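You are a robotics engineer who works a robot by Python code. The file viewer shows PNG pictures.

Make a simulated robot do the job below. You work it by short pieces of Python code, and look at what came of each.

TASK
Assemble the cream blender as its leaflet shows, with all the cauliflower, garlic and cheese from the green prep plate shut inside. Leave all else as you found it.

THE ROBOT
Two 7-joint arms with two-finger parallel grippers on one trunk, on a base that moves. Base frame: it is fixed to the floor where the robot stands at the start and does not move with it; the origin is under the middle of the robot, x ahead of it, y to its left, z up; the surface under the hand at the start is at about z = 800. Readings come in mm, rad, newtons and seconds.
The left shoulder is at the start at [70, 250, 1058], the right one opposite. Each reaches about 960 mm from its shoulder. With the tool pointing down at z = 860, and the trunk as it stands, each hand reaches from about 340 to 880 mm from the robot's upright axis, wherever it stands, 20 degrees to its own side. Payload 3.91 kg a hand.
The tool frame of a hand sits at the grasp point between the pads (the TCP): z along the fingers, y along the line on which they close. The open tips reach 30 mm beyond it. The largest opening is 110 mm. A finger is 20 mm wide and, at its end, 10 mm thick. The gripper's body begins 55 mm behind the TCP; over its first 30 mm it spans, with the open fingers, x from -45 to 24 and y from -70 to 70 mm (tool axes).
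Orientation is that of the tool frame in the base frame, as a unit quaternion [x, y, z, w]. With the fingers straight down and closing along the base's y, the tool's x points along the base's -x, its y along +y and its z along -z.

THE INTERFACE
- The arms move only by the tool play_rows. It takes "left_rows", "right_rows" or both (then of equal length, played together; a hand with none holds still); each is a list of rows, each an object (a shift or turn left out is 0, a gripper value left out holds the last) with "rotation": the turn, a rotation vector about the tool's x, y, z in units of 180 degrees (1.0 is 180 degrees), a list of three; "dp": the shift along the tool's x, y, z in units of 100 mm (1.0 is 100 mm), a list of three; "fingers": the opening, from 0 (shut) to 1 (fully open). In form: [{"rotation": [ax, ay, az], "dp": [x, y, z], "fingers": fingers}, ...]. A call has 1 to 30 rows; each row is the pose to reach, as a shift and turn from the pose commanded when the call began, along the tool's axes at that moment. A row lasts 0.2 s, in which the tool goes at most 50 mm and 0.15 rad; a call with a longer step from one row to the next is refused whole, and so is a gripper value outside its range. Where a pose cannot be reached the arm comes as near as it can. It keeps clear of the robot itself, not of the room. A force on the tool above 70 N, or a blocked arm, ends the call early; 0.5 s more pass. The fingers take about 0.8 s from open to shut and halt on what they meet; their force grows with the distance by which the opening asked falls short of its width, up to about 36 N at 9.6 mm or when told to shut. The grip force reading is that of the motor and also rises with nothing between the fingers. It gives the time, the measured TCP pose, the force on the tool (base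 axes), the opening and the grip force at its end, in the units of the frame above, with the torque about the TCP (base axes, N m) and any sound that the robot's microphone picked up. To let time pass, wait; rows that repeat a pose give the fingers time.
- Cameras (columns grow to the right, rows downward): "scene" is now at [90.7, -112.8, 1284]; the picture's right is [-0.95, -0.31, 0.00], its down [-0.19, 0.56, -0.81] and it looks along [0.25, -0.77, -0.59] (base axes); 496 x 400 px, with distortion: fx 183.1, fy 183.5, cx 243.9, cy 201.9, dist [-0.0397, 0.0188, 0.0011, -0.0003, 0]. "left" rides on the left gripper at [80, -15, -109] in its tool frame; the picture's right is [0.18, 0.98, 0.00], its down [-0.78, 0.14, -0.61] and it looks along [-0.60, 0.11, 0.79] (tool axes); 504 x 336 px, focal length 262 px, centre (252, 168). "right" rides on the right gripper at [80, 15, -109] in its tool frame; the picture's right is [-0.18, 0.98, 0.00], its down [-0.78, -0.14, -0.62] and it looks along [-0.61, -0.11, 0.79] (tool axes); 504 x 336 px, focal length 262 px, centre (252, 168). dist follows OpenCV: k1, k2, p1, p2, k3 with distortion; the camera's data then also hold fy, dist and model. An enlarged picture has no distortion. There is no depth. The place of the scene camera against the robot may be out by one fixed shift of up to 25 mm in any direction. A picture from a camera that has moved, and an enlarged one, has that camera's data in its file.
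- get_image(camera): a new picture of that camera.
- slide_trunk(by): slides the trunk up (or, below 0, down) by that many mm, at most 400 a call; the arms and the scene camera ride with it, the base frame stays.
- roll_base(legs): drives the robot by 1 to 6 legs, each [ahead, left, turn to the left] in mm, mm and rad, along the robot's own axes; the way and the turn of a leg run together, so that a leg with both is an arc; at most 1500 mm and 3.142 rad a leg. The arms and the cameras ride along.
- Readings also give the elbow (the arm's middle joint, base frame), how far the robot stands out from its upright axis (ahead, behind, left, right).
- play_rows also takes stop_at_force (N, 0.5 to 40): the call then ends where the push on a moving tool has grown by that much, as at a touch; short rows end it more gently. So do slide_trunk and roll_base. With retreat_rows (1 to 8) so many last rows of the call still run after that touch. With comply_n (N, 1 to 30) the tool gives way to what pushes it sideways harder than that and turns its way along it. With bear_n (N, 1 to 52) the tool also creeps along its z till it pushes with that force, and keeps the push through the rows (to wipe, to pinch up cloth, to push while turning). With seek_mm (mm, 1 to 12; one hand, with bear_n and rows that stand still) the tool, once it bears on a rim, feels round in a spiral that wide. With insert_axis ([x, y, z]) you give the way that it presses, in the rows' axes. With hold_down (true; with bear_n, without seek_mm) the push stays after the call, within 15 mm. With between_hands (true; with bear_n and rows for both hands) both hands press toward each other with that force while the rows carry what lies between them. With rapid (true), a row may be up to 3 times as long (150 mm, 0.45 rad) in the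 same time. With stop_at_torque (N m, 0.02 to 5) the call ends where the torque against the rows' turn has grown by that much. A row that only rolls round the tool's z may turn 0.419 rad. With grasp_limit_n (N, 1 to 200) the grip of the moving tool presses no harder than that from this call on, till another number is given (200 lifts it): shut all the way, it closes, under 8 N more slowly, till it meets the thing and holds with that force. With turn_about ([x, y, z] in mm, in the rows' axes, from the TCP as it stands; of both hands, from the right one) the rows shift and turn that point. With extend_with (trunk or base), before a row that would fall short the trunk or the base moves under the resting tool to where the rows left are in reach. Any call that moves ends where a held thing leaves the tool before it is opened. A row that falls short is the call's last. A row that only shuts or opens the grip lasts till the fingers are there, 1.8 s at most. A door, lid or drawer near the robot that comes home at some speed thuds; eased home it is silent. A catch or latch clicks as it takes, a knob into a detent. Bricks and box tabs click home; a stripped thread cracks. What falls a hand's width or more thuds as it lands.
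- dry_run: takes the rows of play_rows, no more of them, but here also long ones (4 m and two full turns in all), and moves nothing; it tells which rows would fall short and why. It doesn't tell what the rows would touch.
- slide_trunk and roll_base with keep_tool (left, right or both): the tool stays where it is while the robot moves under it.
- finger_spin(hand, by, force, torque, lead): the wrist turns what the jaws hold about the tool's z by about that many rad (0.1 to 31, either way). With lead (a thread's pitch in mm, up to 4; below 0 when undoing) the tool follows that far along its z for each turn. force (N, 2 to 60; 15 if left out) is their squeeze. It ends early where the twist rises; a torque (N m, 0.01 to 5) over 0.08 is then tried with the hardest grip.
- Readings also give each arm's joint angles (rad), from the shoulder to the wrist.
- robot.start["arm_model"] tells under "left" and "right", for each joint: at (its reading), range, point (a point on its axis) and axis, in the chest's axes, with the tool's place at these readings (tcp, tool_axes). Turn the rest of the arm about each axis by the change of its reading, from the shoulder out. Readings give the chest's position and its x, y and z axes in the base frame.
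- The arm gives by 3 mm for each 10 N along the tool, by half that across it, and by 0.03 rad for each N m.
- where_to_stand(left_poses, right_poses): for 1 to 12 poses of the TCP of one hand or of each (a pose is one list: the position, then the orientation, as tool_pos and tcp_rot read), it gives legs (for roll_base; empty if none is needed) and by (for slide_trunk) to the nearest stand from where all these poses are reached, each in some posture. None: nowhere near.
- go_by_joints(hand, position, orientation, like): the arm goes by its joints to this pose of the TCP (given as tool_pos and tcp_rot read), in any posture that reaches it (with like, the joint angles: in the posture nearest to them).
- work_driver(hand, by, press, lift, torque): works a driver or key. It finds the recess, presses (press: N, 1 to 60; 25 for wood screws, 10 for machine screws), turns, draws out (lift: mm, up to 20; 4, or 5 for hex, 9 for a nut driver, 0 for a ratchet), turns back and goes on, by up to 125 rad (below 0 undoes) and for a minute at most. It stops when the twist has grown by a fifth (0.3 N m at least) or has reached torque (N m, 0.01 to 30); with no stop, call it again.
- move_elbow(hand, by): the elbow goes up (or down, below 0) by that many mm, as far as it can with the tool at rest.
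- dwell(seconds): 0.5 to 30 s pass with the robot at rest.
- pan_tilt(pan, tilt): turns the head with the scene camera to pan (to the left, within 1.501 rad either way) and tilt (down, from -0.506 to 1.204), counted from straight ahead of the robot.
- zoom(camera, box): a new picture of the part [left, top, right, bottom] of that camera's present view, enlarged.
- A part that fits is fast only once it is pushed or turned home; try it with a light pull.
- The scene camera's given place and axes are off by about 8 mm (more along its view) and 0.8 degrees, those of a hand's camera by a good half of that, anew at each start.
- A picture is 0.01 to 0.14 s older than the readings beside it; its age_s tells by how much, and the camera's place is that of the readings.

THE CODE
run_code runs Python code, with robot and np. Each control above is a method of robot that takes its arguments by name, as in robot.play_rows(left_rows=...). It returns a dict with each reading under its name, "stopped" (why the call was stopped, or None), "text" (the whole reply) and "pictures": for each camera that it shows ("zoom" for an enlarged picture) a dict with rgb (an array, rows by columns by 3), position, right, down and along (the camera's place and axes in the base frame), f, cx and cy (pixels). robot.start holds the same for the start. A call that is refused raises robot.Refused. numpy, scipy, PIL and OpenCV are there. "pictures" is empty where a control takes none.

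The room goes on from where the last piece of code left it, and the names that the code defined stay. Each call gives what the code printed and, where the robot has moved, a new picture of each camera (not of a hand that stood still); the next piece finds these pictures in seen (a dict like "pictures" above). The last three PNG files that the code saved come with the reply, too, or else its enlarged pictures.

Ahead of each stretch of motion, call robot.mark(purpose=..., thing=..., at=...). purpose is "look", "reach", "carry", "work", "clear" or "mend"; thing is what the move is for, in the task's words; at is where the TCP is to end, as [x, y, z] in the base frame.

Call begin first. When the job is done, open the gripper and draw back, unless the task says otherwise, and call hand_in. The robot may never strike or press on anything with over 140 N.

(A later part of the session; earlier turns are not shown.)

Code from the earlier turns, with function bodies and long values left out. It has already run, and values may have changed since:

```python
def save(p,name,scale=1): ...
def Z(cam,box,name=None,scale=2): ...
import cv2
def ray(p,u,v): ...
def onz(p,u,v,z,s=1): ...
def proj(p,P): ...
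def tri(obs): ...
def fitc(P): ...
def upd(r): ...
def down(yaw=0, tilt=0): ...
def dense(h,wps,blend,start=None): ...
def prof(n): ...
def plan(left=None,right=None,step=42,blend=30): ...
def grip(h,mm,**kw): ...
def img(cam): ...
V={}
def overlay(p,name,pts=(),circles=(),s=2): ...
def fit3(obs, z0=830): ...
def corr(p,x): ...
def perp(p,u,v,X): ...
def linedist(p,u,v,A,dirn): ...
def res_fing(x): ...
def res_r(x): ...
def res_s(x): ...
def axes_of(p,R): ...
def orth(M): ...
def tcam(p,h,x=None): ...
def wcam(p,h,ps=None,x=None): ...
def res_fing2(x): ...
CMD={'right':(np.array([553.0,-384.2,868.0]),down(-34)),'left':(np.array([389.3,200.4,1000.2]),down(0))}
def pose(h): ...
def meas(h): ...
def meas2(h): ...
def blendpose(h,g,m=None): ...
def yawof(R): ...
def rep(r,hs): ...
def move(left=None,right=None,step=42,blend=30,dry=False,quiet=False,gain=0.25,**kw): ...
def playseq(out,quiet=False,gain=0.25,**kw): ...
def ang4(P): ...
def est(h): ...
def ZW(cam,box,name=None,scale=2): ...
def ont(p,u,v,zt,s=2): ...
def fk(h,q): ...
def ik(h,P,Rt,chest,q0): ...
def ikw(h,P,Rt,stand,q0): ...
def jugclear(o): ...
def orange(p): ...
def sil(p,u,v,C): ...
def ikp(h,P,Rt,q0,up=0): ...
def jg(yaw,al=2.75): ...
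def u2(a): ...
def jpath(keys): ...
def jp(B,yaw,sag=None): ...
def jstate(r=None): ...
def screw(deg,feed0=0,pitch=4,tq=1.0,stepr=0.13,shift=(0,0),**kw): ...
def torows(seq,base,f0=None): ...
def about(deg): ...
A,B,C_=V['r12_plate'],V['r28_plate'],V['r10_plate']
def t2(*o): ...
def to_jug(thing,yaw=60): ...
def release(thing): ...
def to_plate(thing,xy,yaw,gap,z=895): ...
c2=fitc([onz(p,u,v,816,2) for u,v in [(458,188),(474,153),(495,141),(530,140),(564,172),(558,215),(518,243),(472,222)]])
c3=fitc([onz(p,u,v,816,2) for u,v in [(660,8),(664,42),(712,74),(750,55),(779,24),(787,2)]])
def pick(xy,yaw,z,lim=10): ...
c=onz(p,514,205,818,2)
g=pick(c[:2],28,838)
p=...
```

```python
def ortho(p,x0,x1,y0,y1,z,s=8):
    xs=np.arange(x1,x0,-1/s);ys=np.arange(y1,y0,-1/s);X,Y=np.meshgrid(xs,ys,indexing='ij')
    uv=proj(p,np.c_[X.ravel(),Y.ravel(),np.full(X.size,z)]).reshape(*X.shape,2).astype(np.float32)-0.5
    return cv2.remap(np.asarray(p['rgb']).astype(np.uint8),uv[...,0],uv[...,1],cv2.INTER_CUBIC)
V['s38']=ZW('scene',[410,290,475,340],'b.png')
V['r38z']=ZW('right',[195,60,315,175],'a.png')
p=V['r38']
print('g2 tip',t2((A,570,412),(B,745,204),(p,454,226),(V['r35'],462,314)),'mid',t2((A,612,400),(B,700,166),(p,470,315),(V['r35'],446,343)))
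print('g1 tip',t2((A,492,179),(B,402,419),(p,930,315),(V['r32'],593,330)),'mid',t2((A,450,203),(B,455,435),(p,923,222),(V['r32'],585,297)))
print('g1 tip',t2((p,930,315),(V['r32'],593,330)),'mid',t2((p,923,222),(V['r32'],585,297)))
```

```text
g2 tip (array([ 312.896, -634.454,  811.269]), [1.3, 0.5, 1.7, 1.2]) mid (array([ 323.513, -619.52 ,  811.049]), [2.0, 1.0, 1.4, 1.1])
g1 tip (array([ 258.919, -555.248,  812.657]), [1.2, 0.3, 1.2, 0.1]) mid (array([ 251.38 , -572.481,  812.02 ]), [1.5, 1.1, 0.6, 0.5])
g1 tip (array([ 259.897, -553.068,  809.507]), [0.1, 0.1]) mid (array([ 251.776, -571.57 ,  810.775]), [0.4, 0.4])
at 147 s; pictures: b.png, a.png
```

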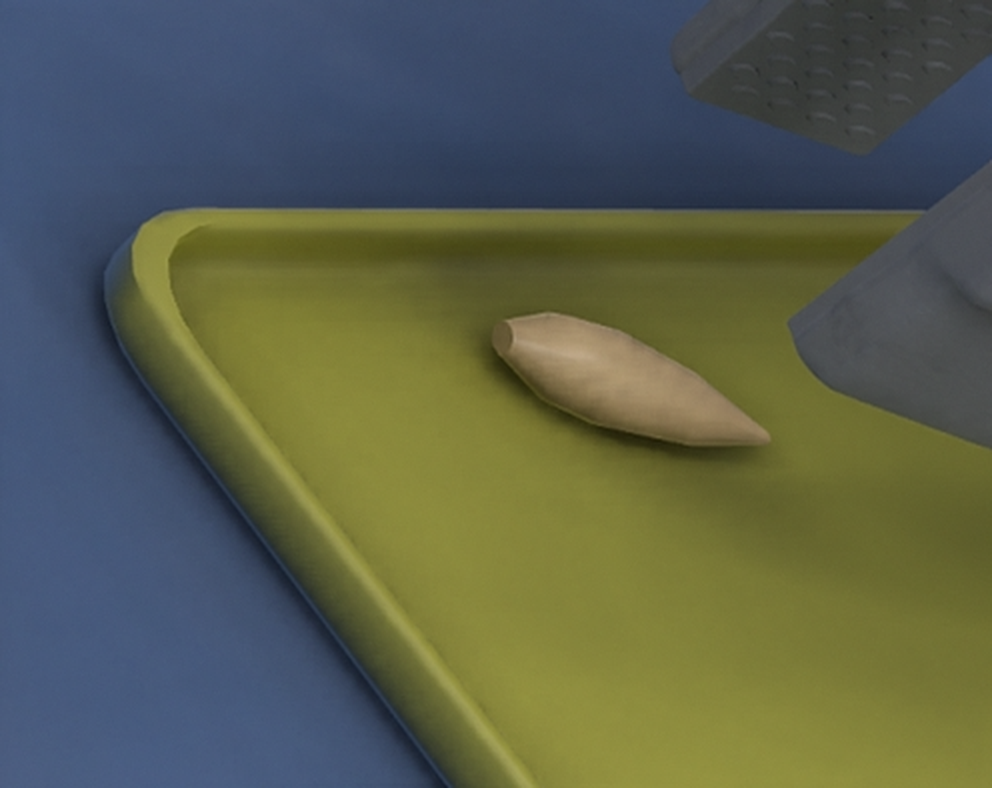

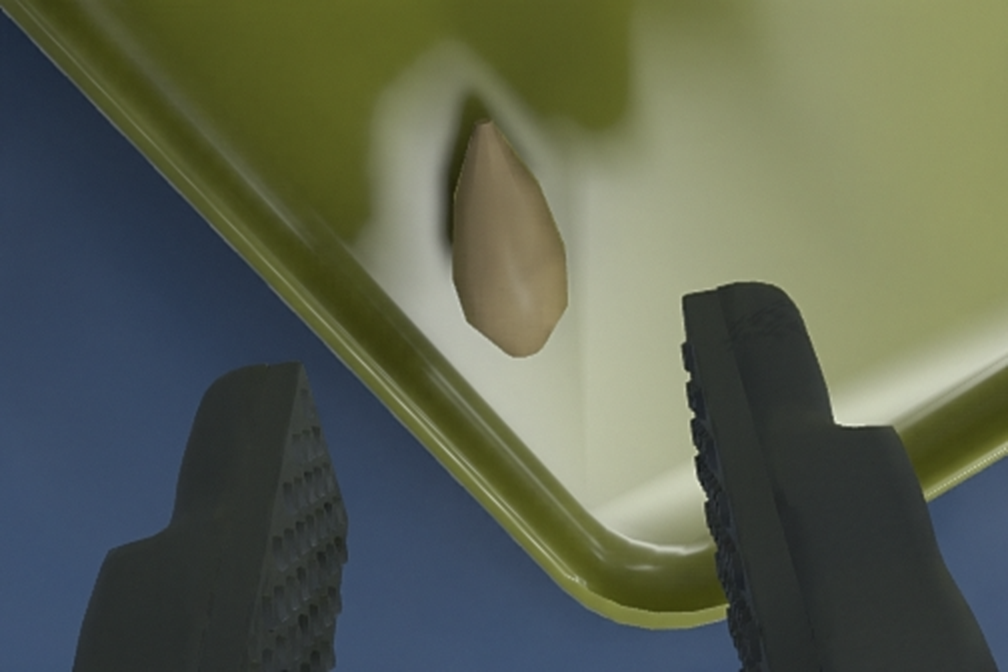

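```python
p=V['r38z']
E=np.array([onz(p,u,v,812,2) for u,v in [(300,283),(560,548)]]);print('inner top',E,'outer',onz(p,415,440,812,2),'floor',onz(p,470,385,804,2))
q=V['s38']; print('scene: rim inner top',onz(q,600,228,812,2),'floor',onz(q,600,262,804,2),'clove',onz(q,615,378,809.5,2))
G2=np.array([onz(p,u,v,809.5,2) for u,v in [(483,122),(456,185),(452,270),(466,324),(521,357),(567,308),(566,255),(540,185)]]);print(G2)
def corners(c,yaw,g): return np.array([np.r_[c,0]+down(yaw).apply([x,y,0]) for x in(-10,10) for y in (-g/2-10,-g/2,g/2,g/2+10)])[:,:2]
def evalg(c,yaw,g,E,Gs):
    d=E[1,:2]-E[0,:2]; n=np.array([-d[1],d[0]])/np.linalg.norm(d)
    if (Gs[:,:2].mean(0)-E[0,:2])@n<0:n=-n
    L=down(yaw).inv().apply(Gs-np.r_[c,0])
    return round(float(((corners(c,yaw,g)-E[0,:2])@n).min()),1),(g/2+L[:,1].min()).round(1),(g/2-L[:,1].max()).round(1),L[:,0].min().round(1),L[:,0].max().round(1)
for yw in (45,56,65,75):
    for c in ((321,-621),(320,-620),(319,-622)):
        print(yw,c,evalg(np.array(c),yw,24,E,G2))
```

```text
inner top [[ 345.231 -635.021  812.   ]
 [ 349.774 -581.931  812.   ]] outer [ 351.547 -608.897  812.   ] floor [ 343.426 -606.493  804.   ]
scene: rim inner top [ 345.359 -645.134  812.   ] floor [ 343.678 -648.698  804.   ] clove [ 325.406 -626.954  809.5  ]
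[[ 314.946 -632.618  809.5  ]
 [ 322.814 -629.419  809.5  ]
 [ 331.167 -621.909  809.5  ]
 [ 335.266 -615.32   809.5  ]
 [ 333.498 -606.79   809.5  ]
 [ 324.347 -607.676  809.5  ]
 [ 319.45  -613.136  809.5  ]
 [ 315.471 -622.123  809.5  ]]
45 (321, -621) (2.1, np.float64(4.2), np.float64(4.9), np.float64(-18.9), np.float64(12.5))
45 (320, -620) (3.2, np.float64(2.8), np.float64(6.4), np.float64(-18.9), np.float64(12.5))
45 (319, -622) (4.0, np.float64(3.5), np.float64(5.7), np.float64(-21.0), np.float64(10.4))
56 (321, -621) (1.3, np.float64(3.1), np.float64(6.3), np.float64(-18.8), np.float64(13.0))
56 (320, -620) (2.3, np.float64(1.7), np.float64(7.7), np.float64(-18.5), np.float64(13.3))
56 (319, -622) (3.2, np.float64(2.0), np.float64(7.4), np.float64(-20.7), np.float64(11.1))
65 (321, -621) (1.2, np.float64(1.5), np.float64(7.3), np.float64(-18.2), np.float64(13.1))
65 (320, -620) (2.3, np.float64(0.1), np.float64(8.6), np.float64(-17.7), np.float64(13.6))
65 (319, -622) (3.1, np.float64(0.1), np.float64(8.7), np.float64(-19.9), np.float64(11.3))
75 (321, -621) (1.9, np.float64(-0.3), np.float64(6.9), np.float64(-17.0), np.float64(12.8))
75 (320, -620) (3.0, np.float64(-1.5), np.float64(8.2), np.float64(-16.3), np.float64(13.5))
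75 (319, -622) (3.8, np.float64(-2.0), np.float64(8.6), np.float64(-18.4), np.float64(11.3))
at 147 s; pictures: none, as the robot has not moved
```

```python
CMD['right']=p['pose']
c=(321.3,-619.7)
move(right=[((*c,851),down(48),24)],step=20,quiet=True)
r=move(right=[((*c,835.3),None)],step=8,stop_at_force=3)
if meas('right')[0][2]<838.5:
    grip('right',0,grasp_limit_n=10)
V['r39']=ZW('right',[170,60,350,180],'a.png')
```

```text
right t 149.8 yaw 48.4 zax [ 0.003  0.003 -1.   ] {'tool_pos': [322.8, -621.5, 843.7], 'wrist_force': [0.2, -0.1, -0.3], 'torque': [-0.02, -0.03, 0.02], 'finger_gap': 24.4, 'grip_force': 0.2, 'joint angles': [0.787, 1.972, -1.066, 2.248, 1.651, -1.208, -0.457], 'elbow': [-5.4, -735.5, 1161.8]} cmd [ 322.9 -620.8  844. ]
  stopped: stopped in row 2 (right hand): the force on the tool changed by as much as was asked; the commanded pose now lies on the row's line, as far along as the tool got ["right joints allow a turn about the tool's z of: [3.491, -2.443]", "stopped in row 2 (right hand): the force on the tool changed by as much as was asked; the commanded pose now lies on the row's line, as far along as the tool got"]
at 150 s; pictures: scene, right, a.png
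```

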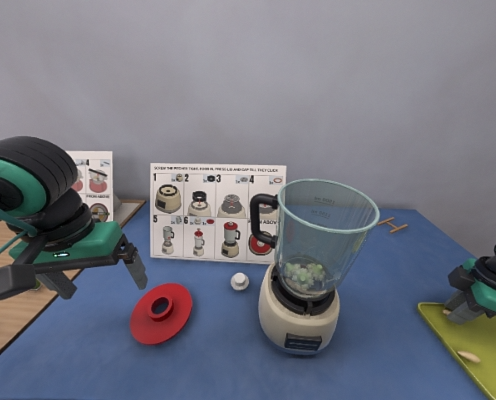

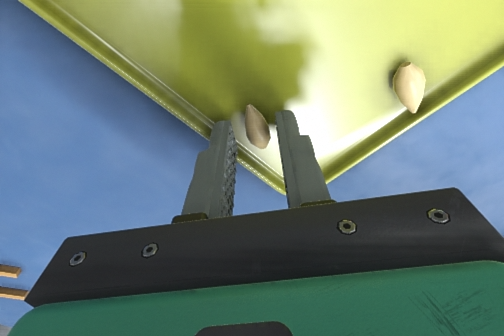

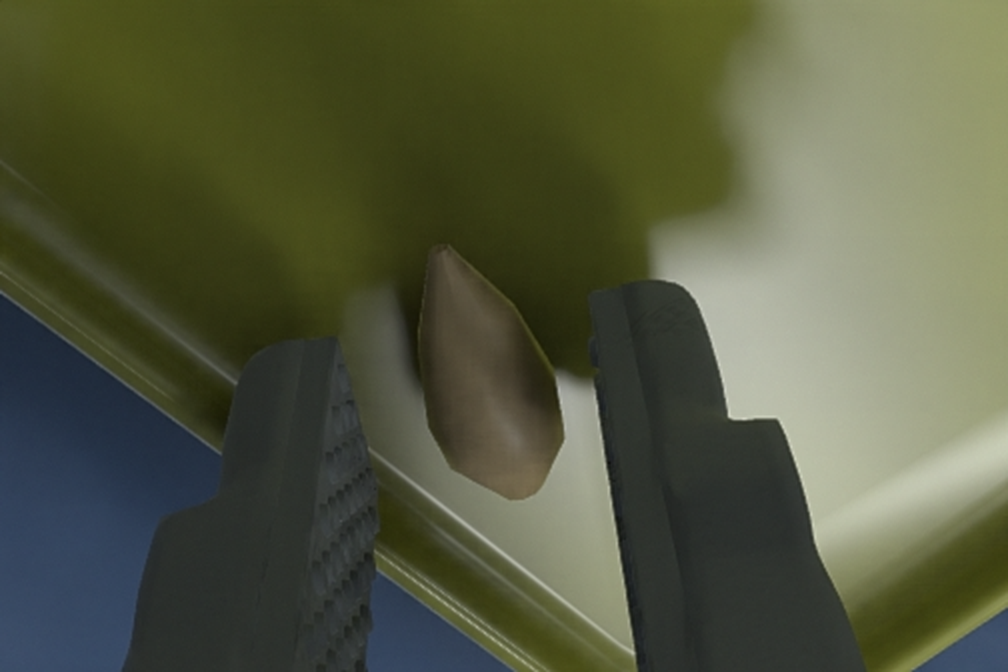

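```python
p=V['r39']; print(p['pose'][0])
G2=np.array([onz(p,u,v,810,2) for u,v in [(438,245),(419,330),(427,425),(450,468),(520,499),(564,435),(554,370),(512,302)]])
E=np.array([onz(p,u,v,813,2) for u,v in [(100,345),(540,655)]]);print(G2.mean(0),E)
P=p['pose'][0]; CMD['right']=(P,down(48))
for d in ((0,0),(-3,1.5),(-3.5,1)): print(d,evalg(P[:2]+d,48,24.4,E,G2))
c=P[:2]+(-3.5,1.2)
r=move(right=[((*c,844),None),((*c,836),None)],step=5,blend=1,stop_at_force=4)
if meas('right')[0][2]<839:
    grip('right',0,grasp_limit_n=10)
V['r40']=ZW('right',[170,60,350,180],'a.png')
```

```text
[ 322.932 -620.791  843.972]
[ 323.364 -619.29   810.   ] [[ 342.763 -655.449  813.   ]
 [ 347.229 -591.935  813.   ]]
(0, 0) (-1.4, np.float64(5.6), np.float64(3.9), np.float64(-16.5), np.float64(15.8))
(-3, 1.5) (1.7, np.float64(2.4), np.float64(7.2), np.float64(-17.4), np.float64(14.9))
(-3.5, 1) (2.1, np.float64(2.4), np.float64(7.2), np.float64(-18.1), np.float64(14.2))
right t 151.1 yaw 48.4 zax [ 0.001  0.003 -1.   ] {'tool_pos': [319.5, -619.5, 844.2], 'wrist_force': [0.2, -0.5, 0.1], 'torque': [-0.02, 0.01, -0.05], 'finger_gap': 24.0, 'grip_force': 0.0, 'joint angles': [0.785, 1.981, -1.07, 2.258, 1.651, -1.203, -0.454], 'elbow': [-11.8, -730.9, 1167.8]} cmd [ 319.5 -619.6  844.2]
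  stopped: stopped in row 3 (right hand): the force on the tool changed by as much as was asked; the commanded pose now lies on the row's line, as far along as the tool got ["right joints allow a turn about the tool's z of: [3.491, -2.443]", "stopped in row 3 (right hand): the force on the tool changed by as much as was asked; the commanded pose now lies on the row's line, as far along as the tool got"]
at 151 s; pictures: scene, right, a.png
```

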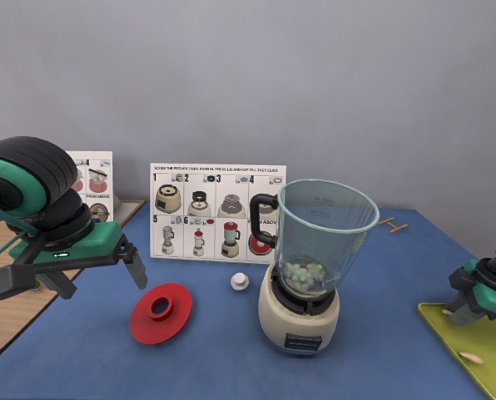

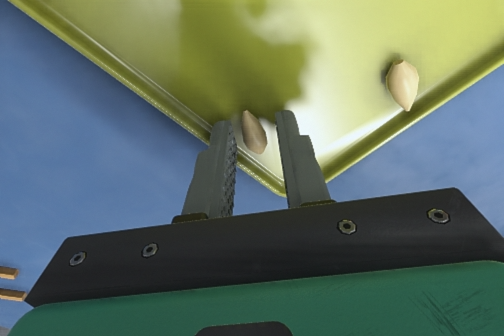

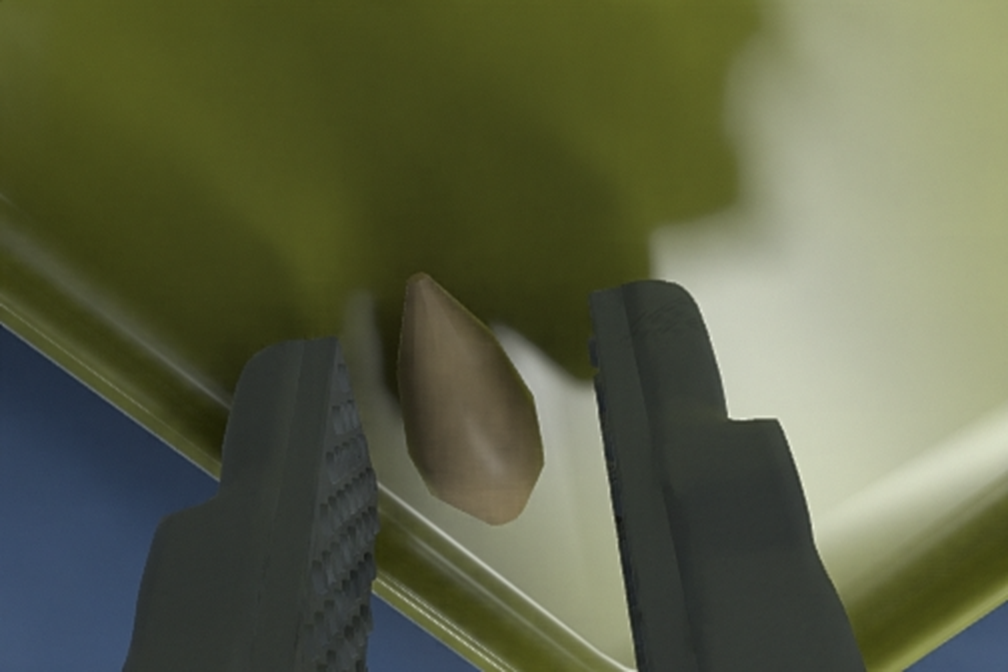

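```python
def densepoly(G):
    return np.vstack([np.linspace(G[i],G[(i+1)%len(G)],8) for i in range(len(G))])
def search(G,E,fat,yaws,gaps=(22,24,26,28,30,34,38),m=2.0,xm=6):
    Gd=densepoly(G); d=E[1,:2]-E[0,:2]; n=np.array([-d[1],d[0]])/np.linalg.norm(d)
    if (G[:,:2].mean(0)-E[0,:2])@n<0:n=-n
    for yw in yaws:
        M=down(yw).as_matrix()[:2,:2]; best=None
        for g in gaps:
            cs=np.array([[x,y] for x in(-10,10) for y in(-g/2-10,g/2+10)])@M.T
            for dx in np.arange(-xm,xm+.1,1):
                for dy in np.arange(-8,8.1,.5):
                    c=fat+M@[dx,dy]; L=(Gd[:,:2]-c)@M; L=L[abs(L[:,0])<11.5]
                    cl=g/2-abs(L[:,1]).max()
                    if cl<m: continue
                    rc=((c+cs-E[0,:2])@n).min()
                    if best is None or rc>best[0]+.2: best=(round(float(rc),1),g,c.round(1),dx,dy,round(float(cl),1))
        print(yw,best)
p=V['r40']
G2=np.array([onz(p,u,v,810,2) for u,v in [(415,273),(398,360),(405,450),(432,495),(500,525),(544,462),(535,400),(492,330)]])
fat=onz(p,470,425,810,2)[:2]; print(fat,G2.mean(0))
search(G2,E,fat,(48,40,30,20,10,0))
```

```text
[ 324.802 -616.477] [ 324.084 -617.639  810.   ]
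48 (2.4, 22, array([ 320. , -620.3]), np.float64(6.0), np.float64(1.0), 2.2)
40 (4.2, 22, array([ 319.2, -619.2]), np.float64(6.0), np.float64(1.5), 2.0)
30 (5.6, 22, array([ 319.6, -619.5]), np.float64(6.0), np.float64(0.0), 2.0)
20 (7.4, 26, array([ 319.3, -619. ]), np.float64(6.0), np.float64(-0.5), 2.4)
10 (10.5, 28, array([ 319.2, -619.5]), np.float64(6.0), np.float64(-2.0), 2.3)
0 (14.5, 34, array([ 318.8, -620.5]), np.float64(6.0), np.float64(-4.0), 2.5)
at 151 s; pictures: none, as the robot has not moved
```

```python
c=np.array([319.0,-619.0]); print(evalg(c,20,27.5,E,G2))
move(right=[((*c,848),down(40),27.5),((*c,847),down(20),27.5)],step=45,blend=1,quiet=True)
r=move(right=[((*c,836),None)],step=6,stop_at_force=4)
V['r41']=ZW('right',[170,60,350,180],'b.png')
if meas('right')[0][2]<839.5:
    grip('right',0,grasp_limit_n=10)
    V['r42']=ZW('right',[170,60,350,180],'a.png')
```

```text
(7.5, np.float64(3.0), np.float64(3.9), np.float64(-18.1), np.float64(9.3))
right t 157.1 yaw 19.9 zax [-0.004 -0.001 -1.   ] {'tool_pos': [319.0, -617.6, 837.4], 'wrist_force': [-0.7, -0.2, -0.6], 'torque': [0.02, -0.01, 0.01], 'finger_gap': 27.1, 'grip_force': 0.0, 'joint angles': [0.75, 1.977, -1.063, 2.262, 1.635, -1.182, 0.054], 'elbow': [-6.8, -733.6, 1169.1]} cmd [ 319.  -618.6  836.4]
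  stopped: None ["right joints allow a turn about the tool's z of: [2.967, -2.967]"]
right t 159.1 yaw 20.0 zax [ 0.004  0.003 -1.   ] {'tool_pos': [318.7, -617.4, 837.4], 'wrist_force': [0.1, 0.0, -0.4], 'torque': [-0.02, -0.02, 0.03], 'finger_gap': 0.0, 'grip_force': 16.9, 'joint angles': [0.752, 1.983, -1.066, 2.264, 1.637, -1.171, 0.052], 'elbow': [-9.1, -731.9, 1169.2]} cmd [ 319.  -618.6  836.4]
  stopped: None ['left_mean force: [-0.22, 0.01, -0.04]', 'right_mean force: [-0.2, -0.02, -0.1]', "right joints allow a turn about the tool's z of: [2.967, -2.967]"]
at 160 s; pictures: scene, right, b.png, a.png
```

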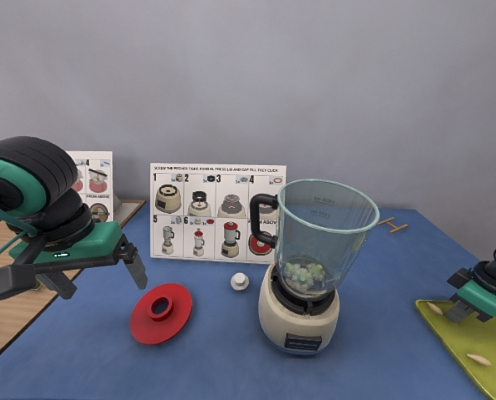

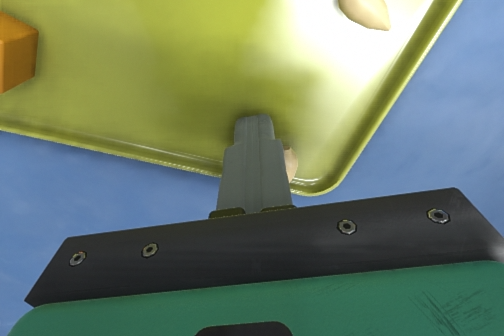

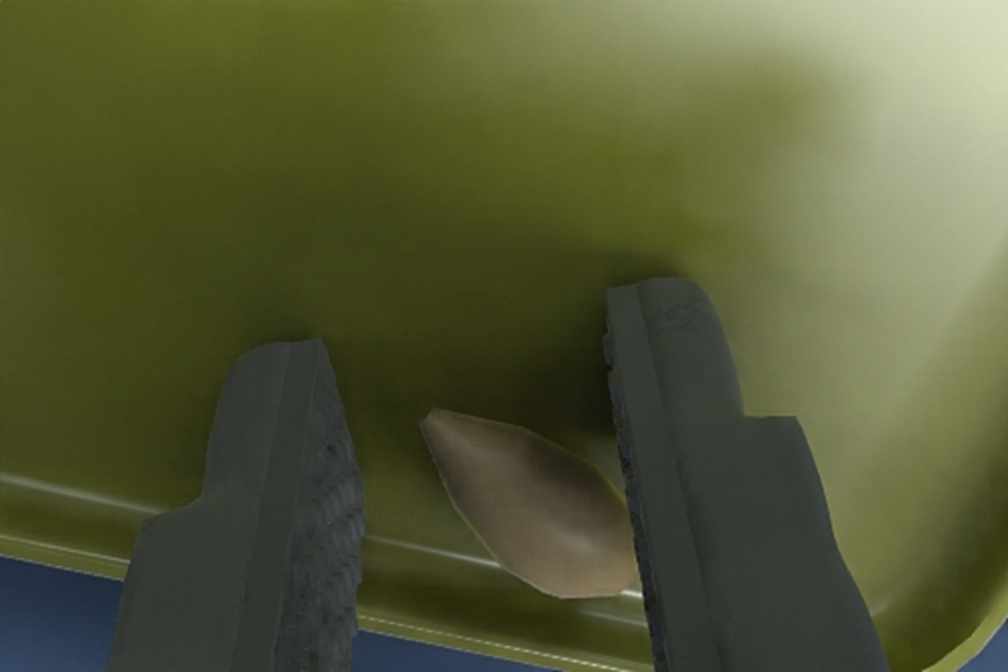

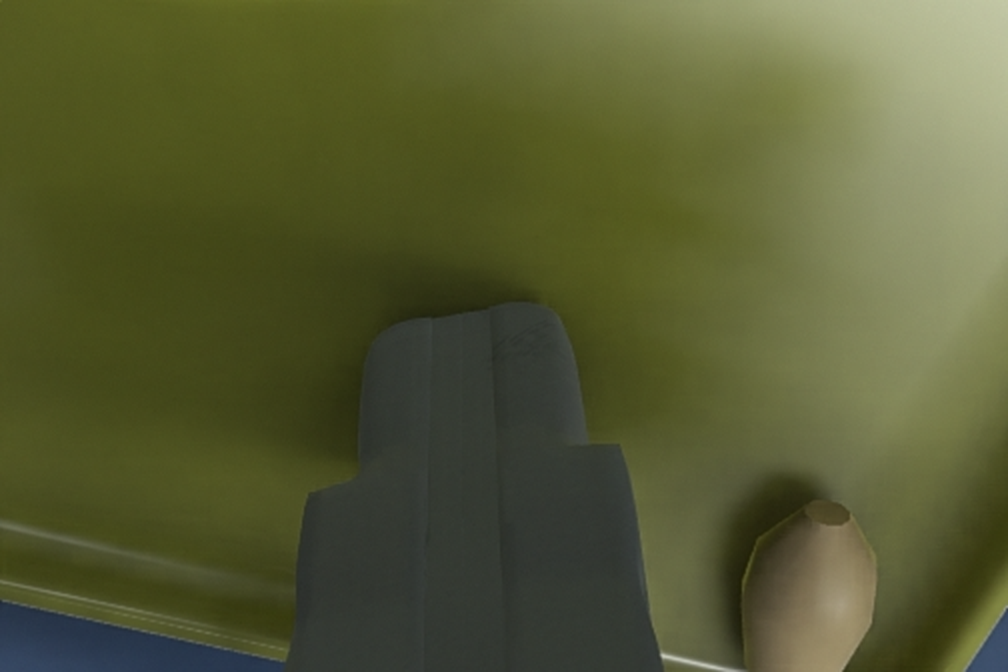

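```python
V['s43']=ZW('scene',[405,285,496,375],'b.png')
V['r43']=ZW('right',[230,110,380,210],'a.png')
V['r43f']=ZW('right',None,'c.png')
```

```text
at 164 s; pictures: b.png, a.png, c.png
```

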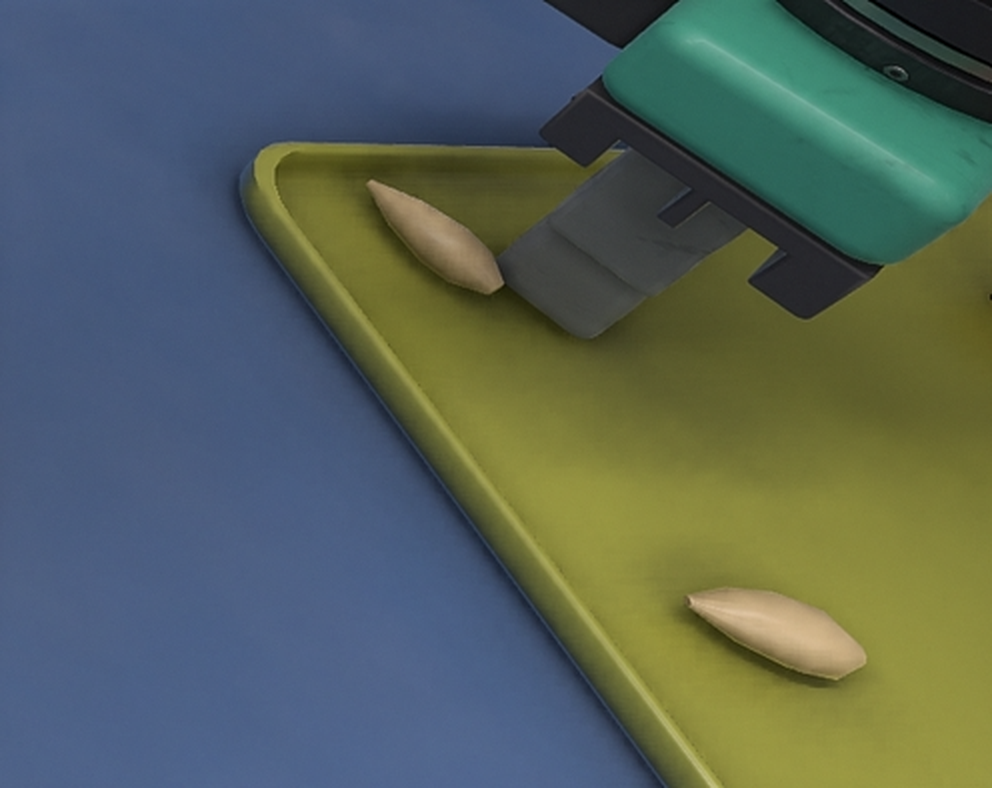

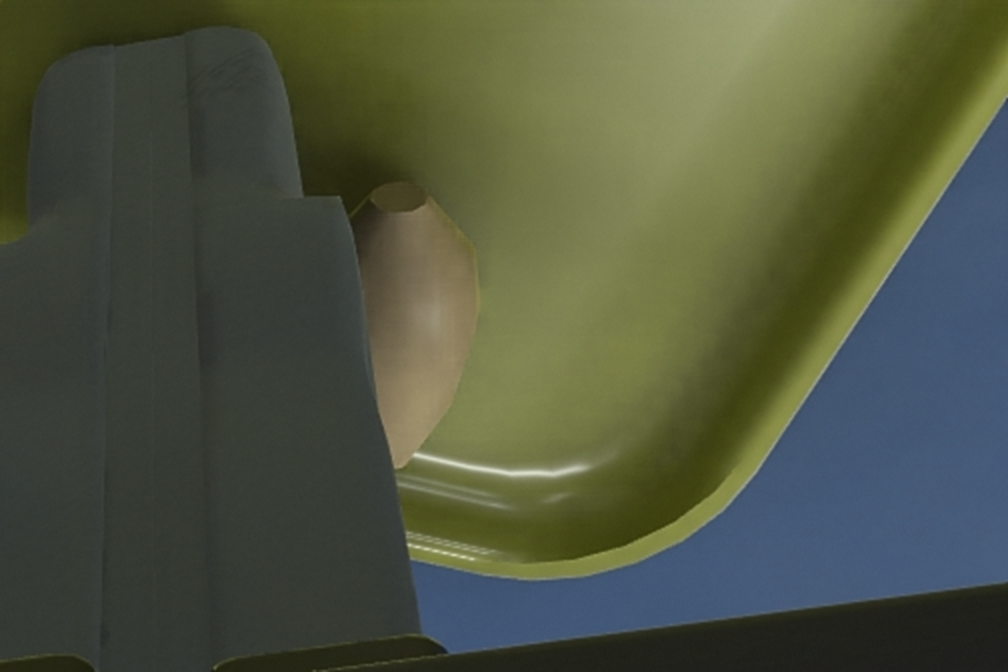

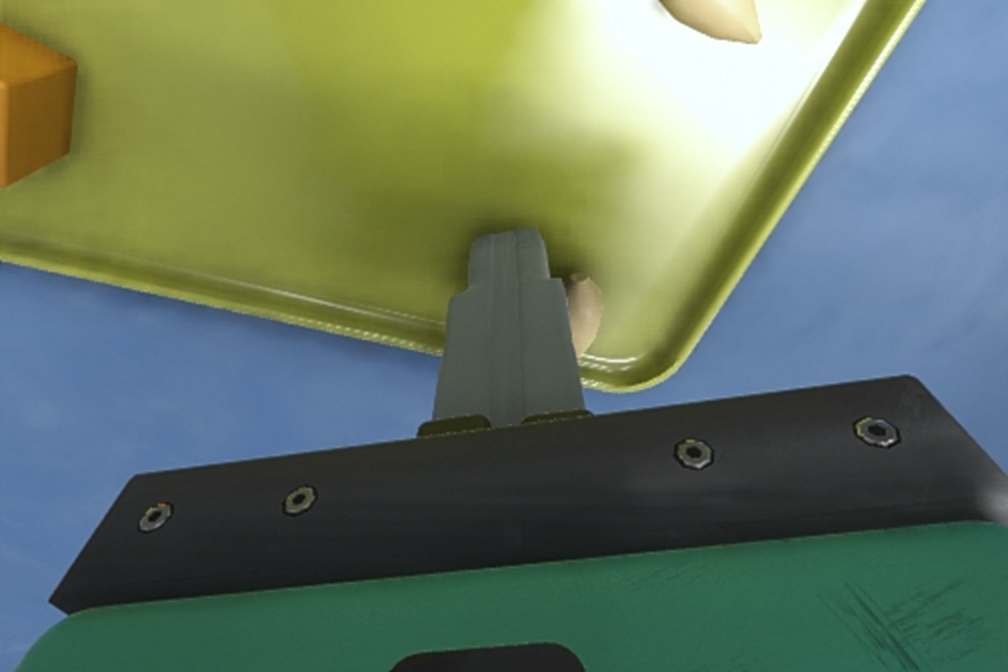

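```python
V['s44']=ZW('scene',[410,290,460,330],'b.png')
V['r44']=ZW('right',[230,110,380,210],'a.png')
p=V['r43'];print([onz(p,u,v,810,2) for u,v in [(398,197),(402,467),(412,290)]], [onz(V['s43'],u,v,810,2) for u,v in [(497,288),(370,183),(450,250),(690,600),(865,662),(800,635)]])
```

```text
[array([ 319.538, -597.893,  810.   ]), array([ 350.106, -589.592,  810.   ]), array([ 329.083, -594.101,  810.   ])] [array([ 320.295, -606.754,  810.   ]), array([ 349.101, -598.579,  810.   ]), array([ 330.397, -603.608,  810.   ]), array([ 253.802, -583.478,  810.   ]), array([ 239.799, -610.814,  810.   ]), array([ 245.572, -601.678,  810.   ])]
at 167 s; pictures: b.png, a.png
```

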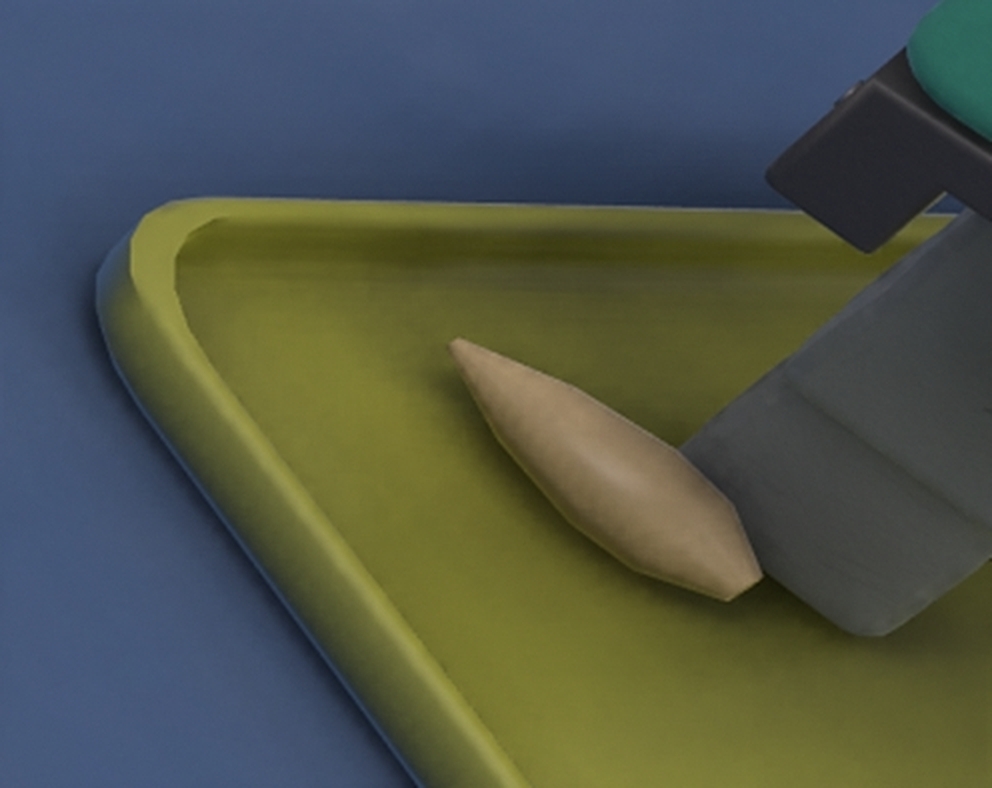

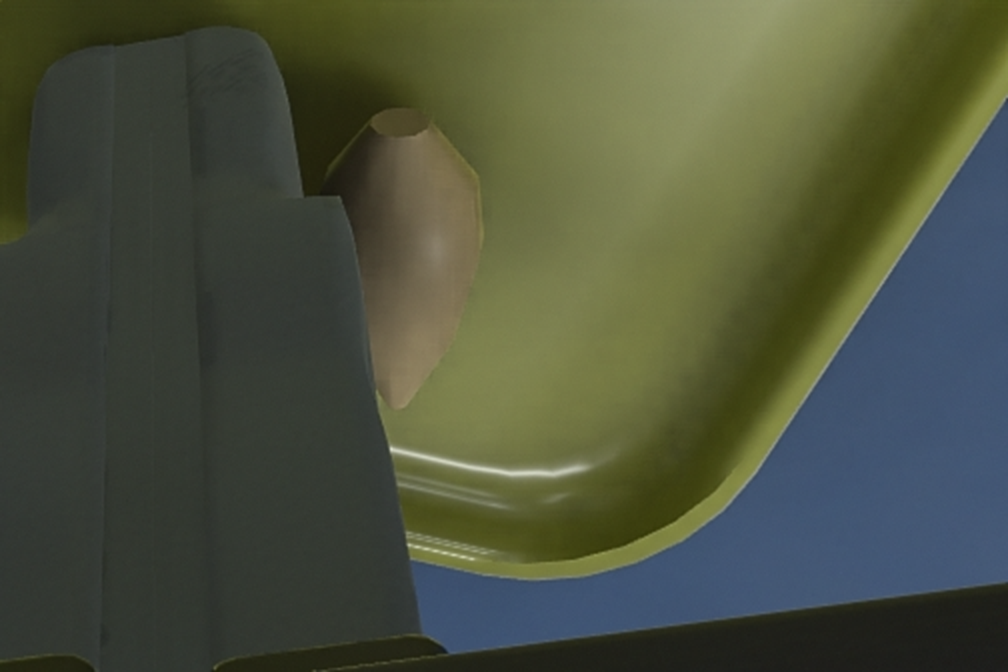

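```python
import time
def cloves(p,z=810):
    x=cv2.GaussianBlur(np.asarray(p['rgb']).astype(np.float32),(0,0),0.8)
    m=((x[...,0]>1.05*x[...,1])&(x[...,0]<1.5*x[...,1])&(x[...,2]>0.4*x[...,0])&(x[...,2]<0.9*x[...,0])&(x[...,0]>40)).astype(np.uint8)
    m=cv2.morphologyEx(m,cv2.MORPH_CLOSE,np.ones((5,5)))
    out=[]
    for c in cv2.findContours(m,cv2.RETR_EXTERNAL,cv2.CHAIN_APPROX_NONE)[0]:
        if len(c)<30: continue
        h=cv2.convexHull(c)[:,0]+0.5
        W=np.array([onz(p,u,v,z)[:2] for u,v in h],np.float32); M=cv2.moments(W)
        if not 150<M['m00']<600: continue
        out.append((np.array([M['m10'],M['m01']])/M['m00'],np.degrees(0.5*np.arctan2(2*M['mu11'],M['mu20']-M['mu02'])),M['m00']))
    return out
def track(near,box=[150,40,370,187]):
    r=robot.zoom(camera='right',box=box); p=wcam(r['pictures']['zoom'],'right'); t=time.time()
    cs=sorted(cloves(p),key=lambda c:np.linalg.norm(c[0]-near))
    return (cs[0] if cs else None),t,p
ES=np.array([onz(V['r44'],u,v,813,2) for u,v in [(985,105),(740,465)]]); print('side rim',ES)
c0,t0,p=track(np.array([315,-598]),[230,70,400,210]); print(c0)
if c0 is not None:
    robot.mark(purpose="mend",thing="garlic",at=[float(c0[0][0]),float(c0[0][1]),835])
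    P=pose('right')[0]
    move(right=[((P[0],P[1],858),None,0),((*c0[0],862),down(c0[1]),30)],step=16,blend=8,quiet=True)
    c1,t1,p=track(c0[0]); time.sleep(0.4); c2,t2_,p=track(c0[0]); print(c1,c2,t1-t0,t2_-t1); save(p,'b.png',2)
    if c1 is not None and c2 is not None and c2[2]>250:
        v=(c2[0]-c1[0])/(t2_-t1); ax=u2(c2[1]); lead=ax*np.clip((v@ax)*1.8,-5,5); c=c2[0]+lead
        cl=evalg(c,c2[1],30,ES,np.array([[*c2[0],810]]))[0]; print('v',v,'c',c,'rim clear',cl)
        if cl>5:
            move(right=[((*c,848),down(c2[1])),((*c,835.5),None)],step=14,blend=3,quiet=True)
            save(Z('right',[170,60,350,180]),'c.png',2)
            grip('right',0,grasp_limit_n=7)
            ZW('right',[170,60,350,180],'a.png')
```

```text
side rim [[ 301.141 -552.48   813.   ]
 [ 342.162 -558.099  813.   ]]
(array([ 319.183, -597.355]), np.float64(15.380392680463995), 287.9350446239114)
(array([ 317.068, -599.965]), np.float64(13.766697175789252), 314.93911713641137) (array([ 316.514, -600.092]), np.float64(13.292597466509996), 313.7430194541812) 3.308112382888794 1.891503095626831
v [-0.293 -0.067] c [ 315.988 -600.216] rim clear 18.4
right t 175.2 yaw 13.2 zax [ 0.  0. -1.] {'tool_pos': [313.5, -599.1, 836.0], 'wrist_force': [0.8, -1.6, 0.2], 'torque': [0.02, -0.01, -0.01], 'finger_gap': 13.4, 'grip_force': 6.8, 'joint angles': [0.754, 1.967, -1.056, 2.311, 1.614, -1.185, 0.236], 'elbow': [-2.8, -738.6, 1164.5]} cmd [ 315.4 -600.   835.5]
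  stopped: None ['left_mean force: [-0.06, -0.13, 0.16]', 'right_mean force: [-0.09, 0.14, -0.16]', "right joints allow a turn about the tool's z of: [2.793, -3.142]"]
at 176 s; pictures: scene, right, b.png, c.png, a.png
```

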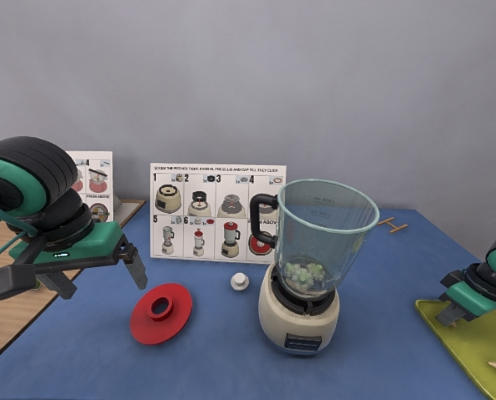

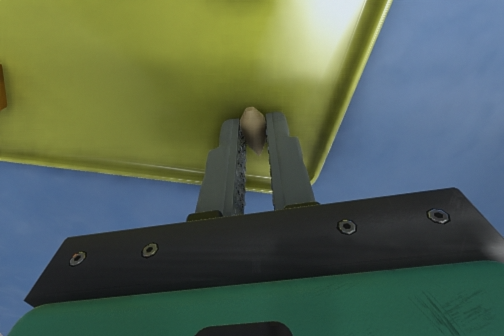

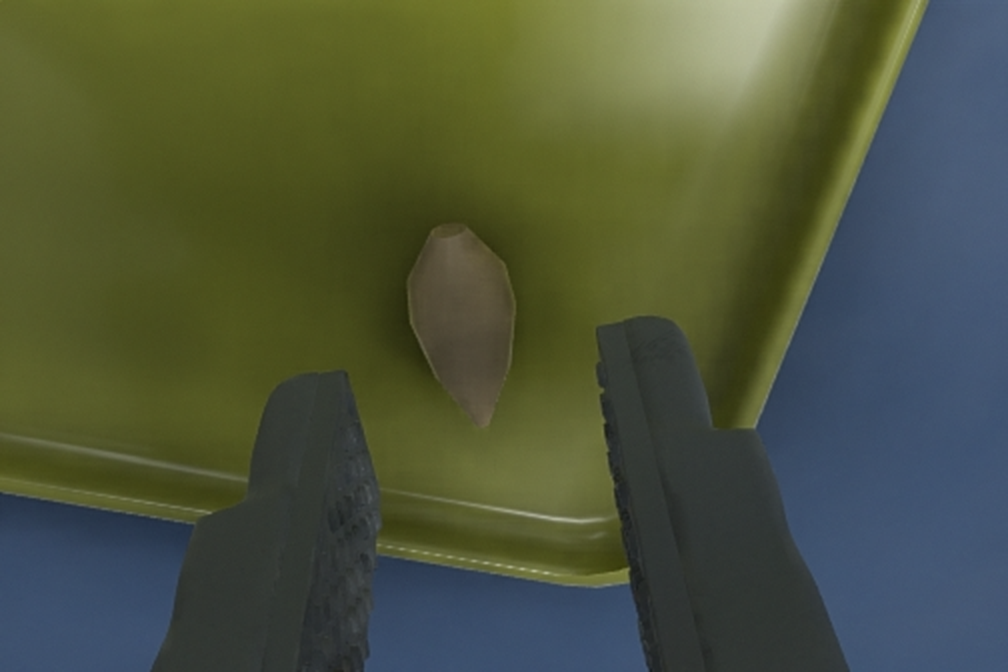

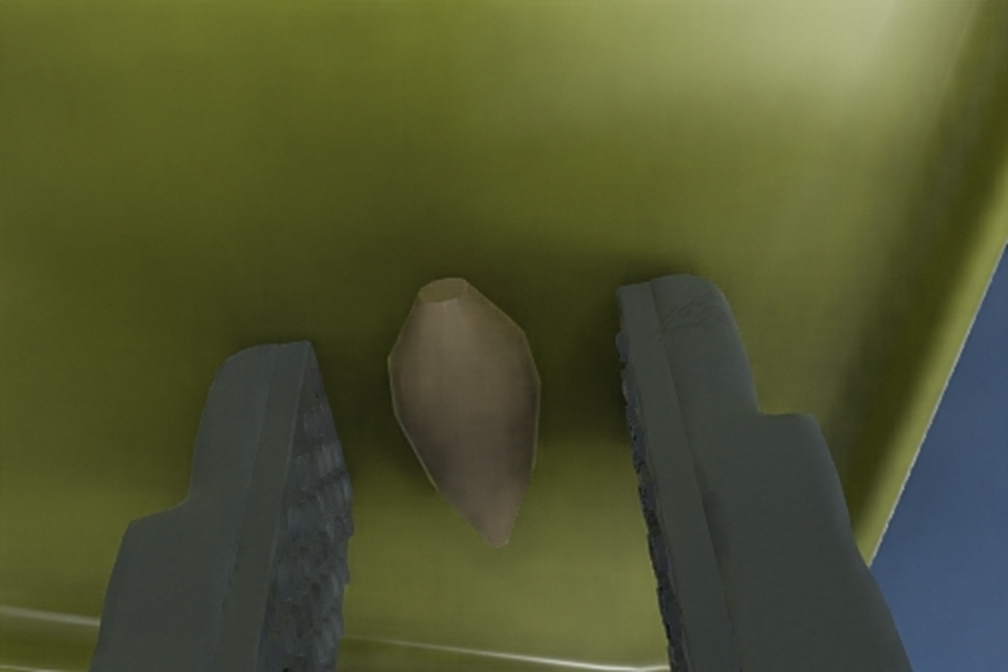

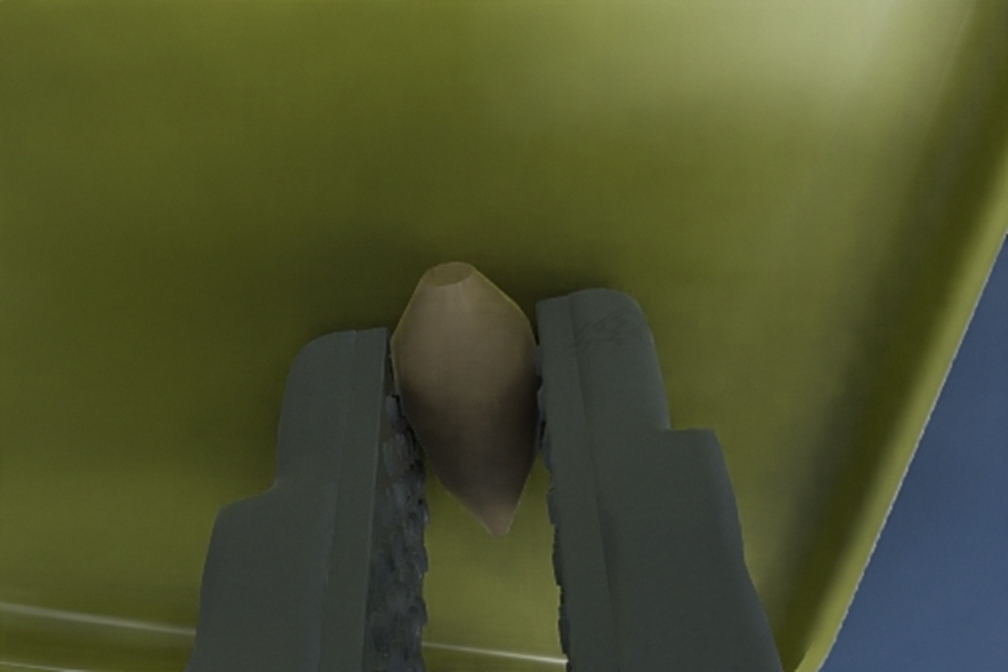

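```python
r=to_jug("garlic",45)
if r and not r['stopped'] and r['right_finger_gap']>8:
    ZW('right',None,'c.png')
    release("garlic"); ZW('right',[190,30,320,130],'b.png')
    r=to_plate("garlic",(240,-622),60,32,z=885)
    p=V['r45']=ZW('right',None,'a.png'); print(cloves(p))
```

```text
19 rows; every row is in reach
right t 184.1 yaw 44.8 zax [ 0.001 -0.002 -1.   ] {'tool_pos': [365.5, -248.7, 1086.5], 'wrist_force': [-1.0, 0.6, 0.6], 'torque': [0.05, -0.01, 0.0], 'finger_gap': 13.3, 'grip_force': 7.0, 'joint angles': [-0.51, 2.428, 1.08, 2.201, 2.349, -1.403, 0.487], 'elbow': [238.5, -594.0, 1324.7]} cmd [ 365.1 -249.7 1086.1]
  stopped: None ["right joints allow a turn about the tool's z of: [2.618, -3.665]"]
right t 185.0 yaw 44.8 zax [-0.004 -0.002 -1.   ] {'tool_pos': [365.7, -248.7, 1086.2], 'wrist_force': [-0.3, 0.6, -0.2], 'torque': [0.02, -0.02, 0.01], 'finger_gap': 29.6, 'grip_force': 0.0, 'joint angles': [-0.511, 2.428, 1.079, 2.199, 2.349, -1.403, 0.487], 'elbow': [238.5, -594.0, 1324.7]} cmd [ 365.1 -249.7 1086.1]
  stopped: None ['left_mean force: [-0.15, -0.04, -0.25]', 'right_mean force: [-0.09, 0.44, -0.47]', "right joints allow a turn about the tool's z of: [2.618, -3.665]"]
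18 rows; every row is in reach
right t 191.4 yaw 59.9 zax [-0.002 -0.001 -1.   ] {'tool_pos': [240.2, -623.4, 883.5], 'wrist_force': [-1.1, -1.0, 0.2], 'torque': [0.03, 0.03, 0.02], 'finger_gap': 32.4, 'grip_force': 0.1, 'joint angles': [1.096, 2.208, -1.253, 2.395, 1.707, -1.319, -0.78], 'elbow': [-115.3, -694.9, 1164.8]} cmd [ 240.  -622.4  884.6]
  stopped: None ["right joints allow a turn about the tool's z of: [3.84, -2.094]"]
[(array([ 226.008, -634.321]), np.float64(67.60322726134991), 288.7420948552899)]
at 192 s; pictures: scene, right, c.png, b.png, a.png
```

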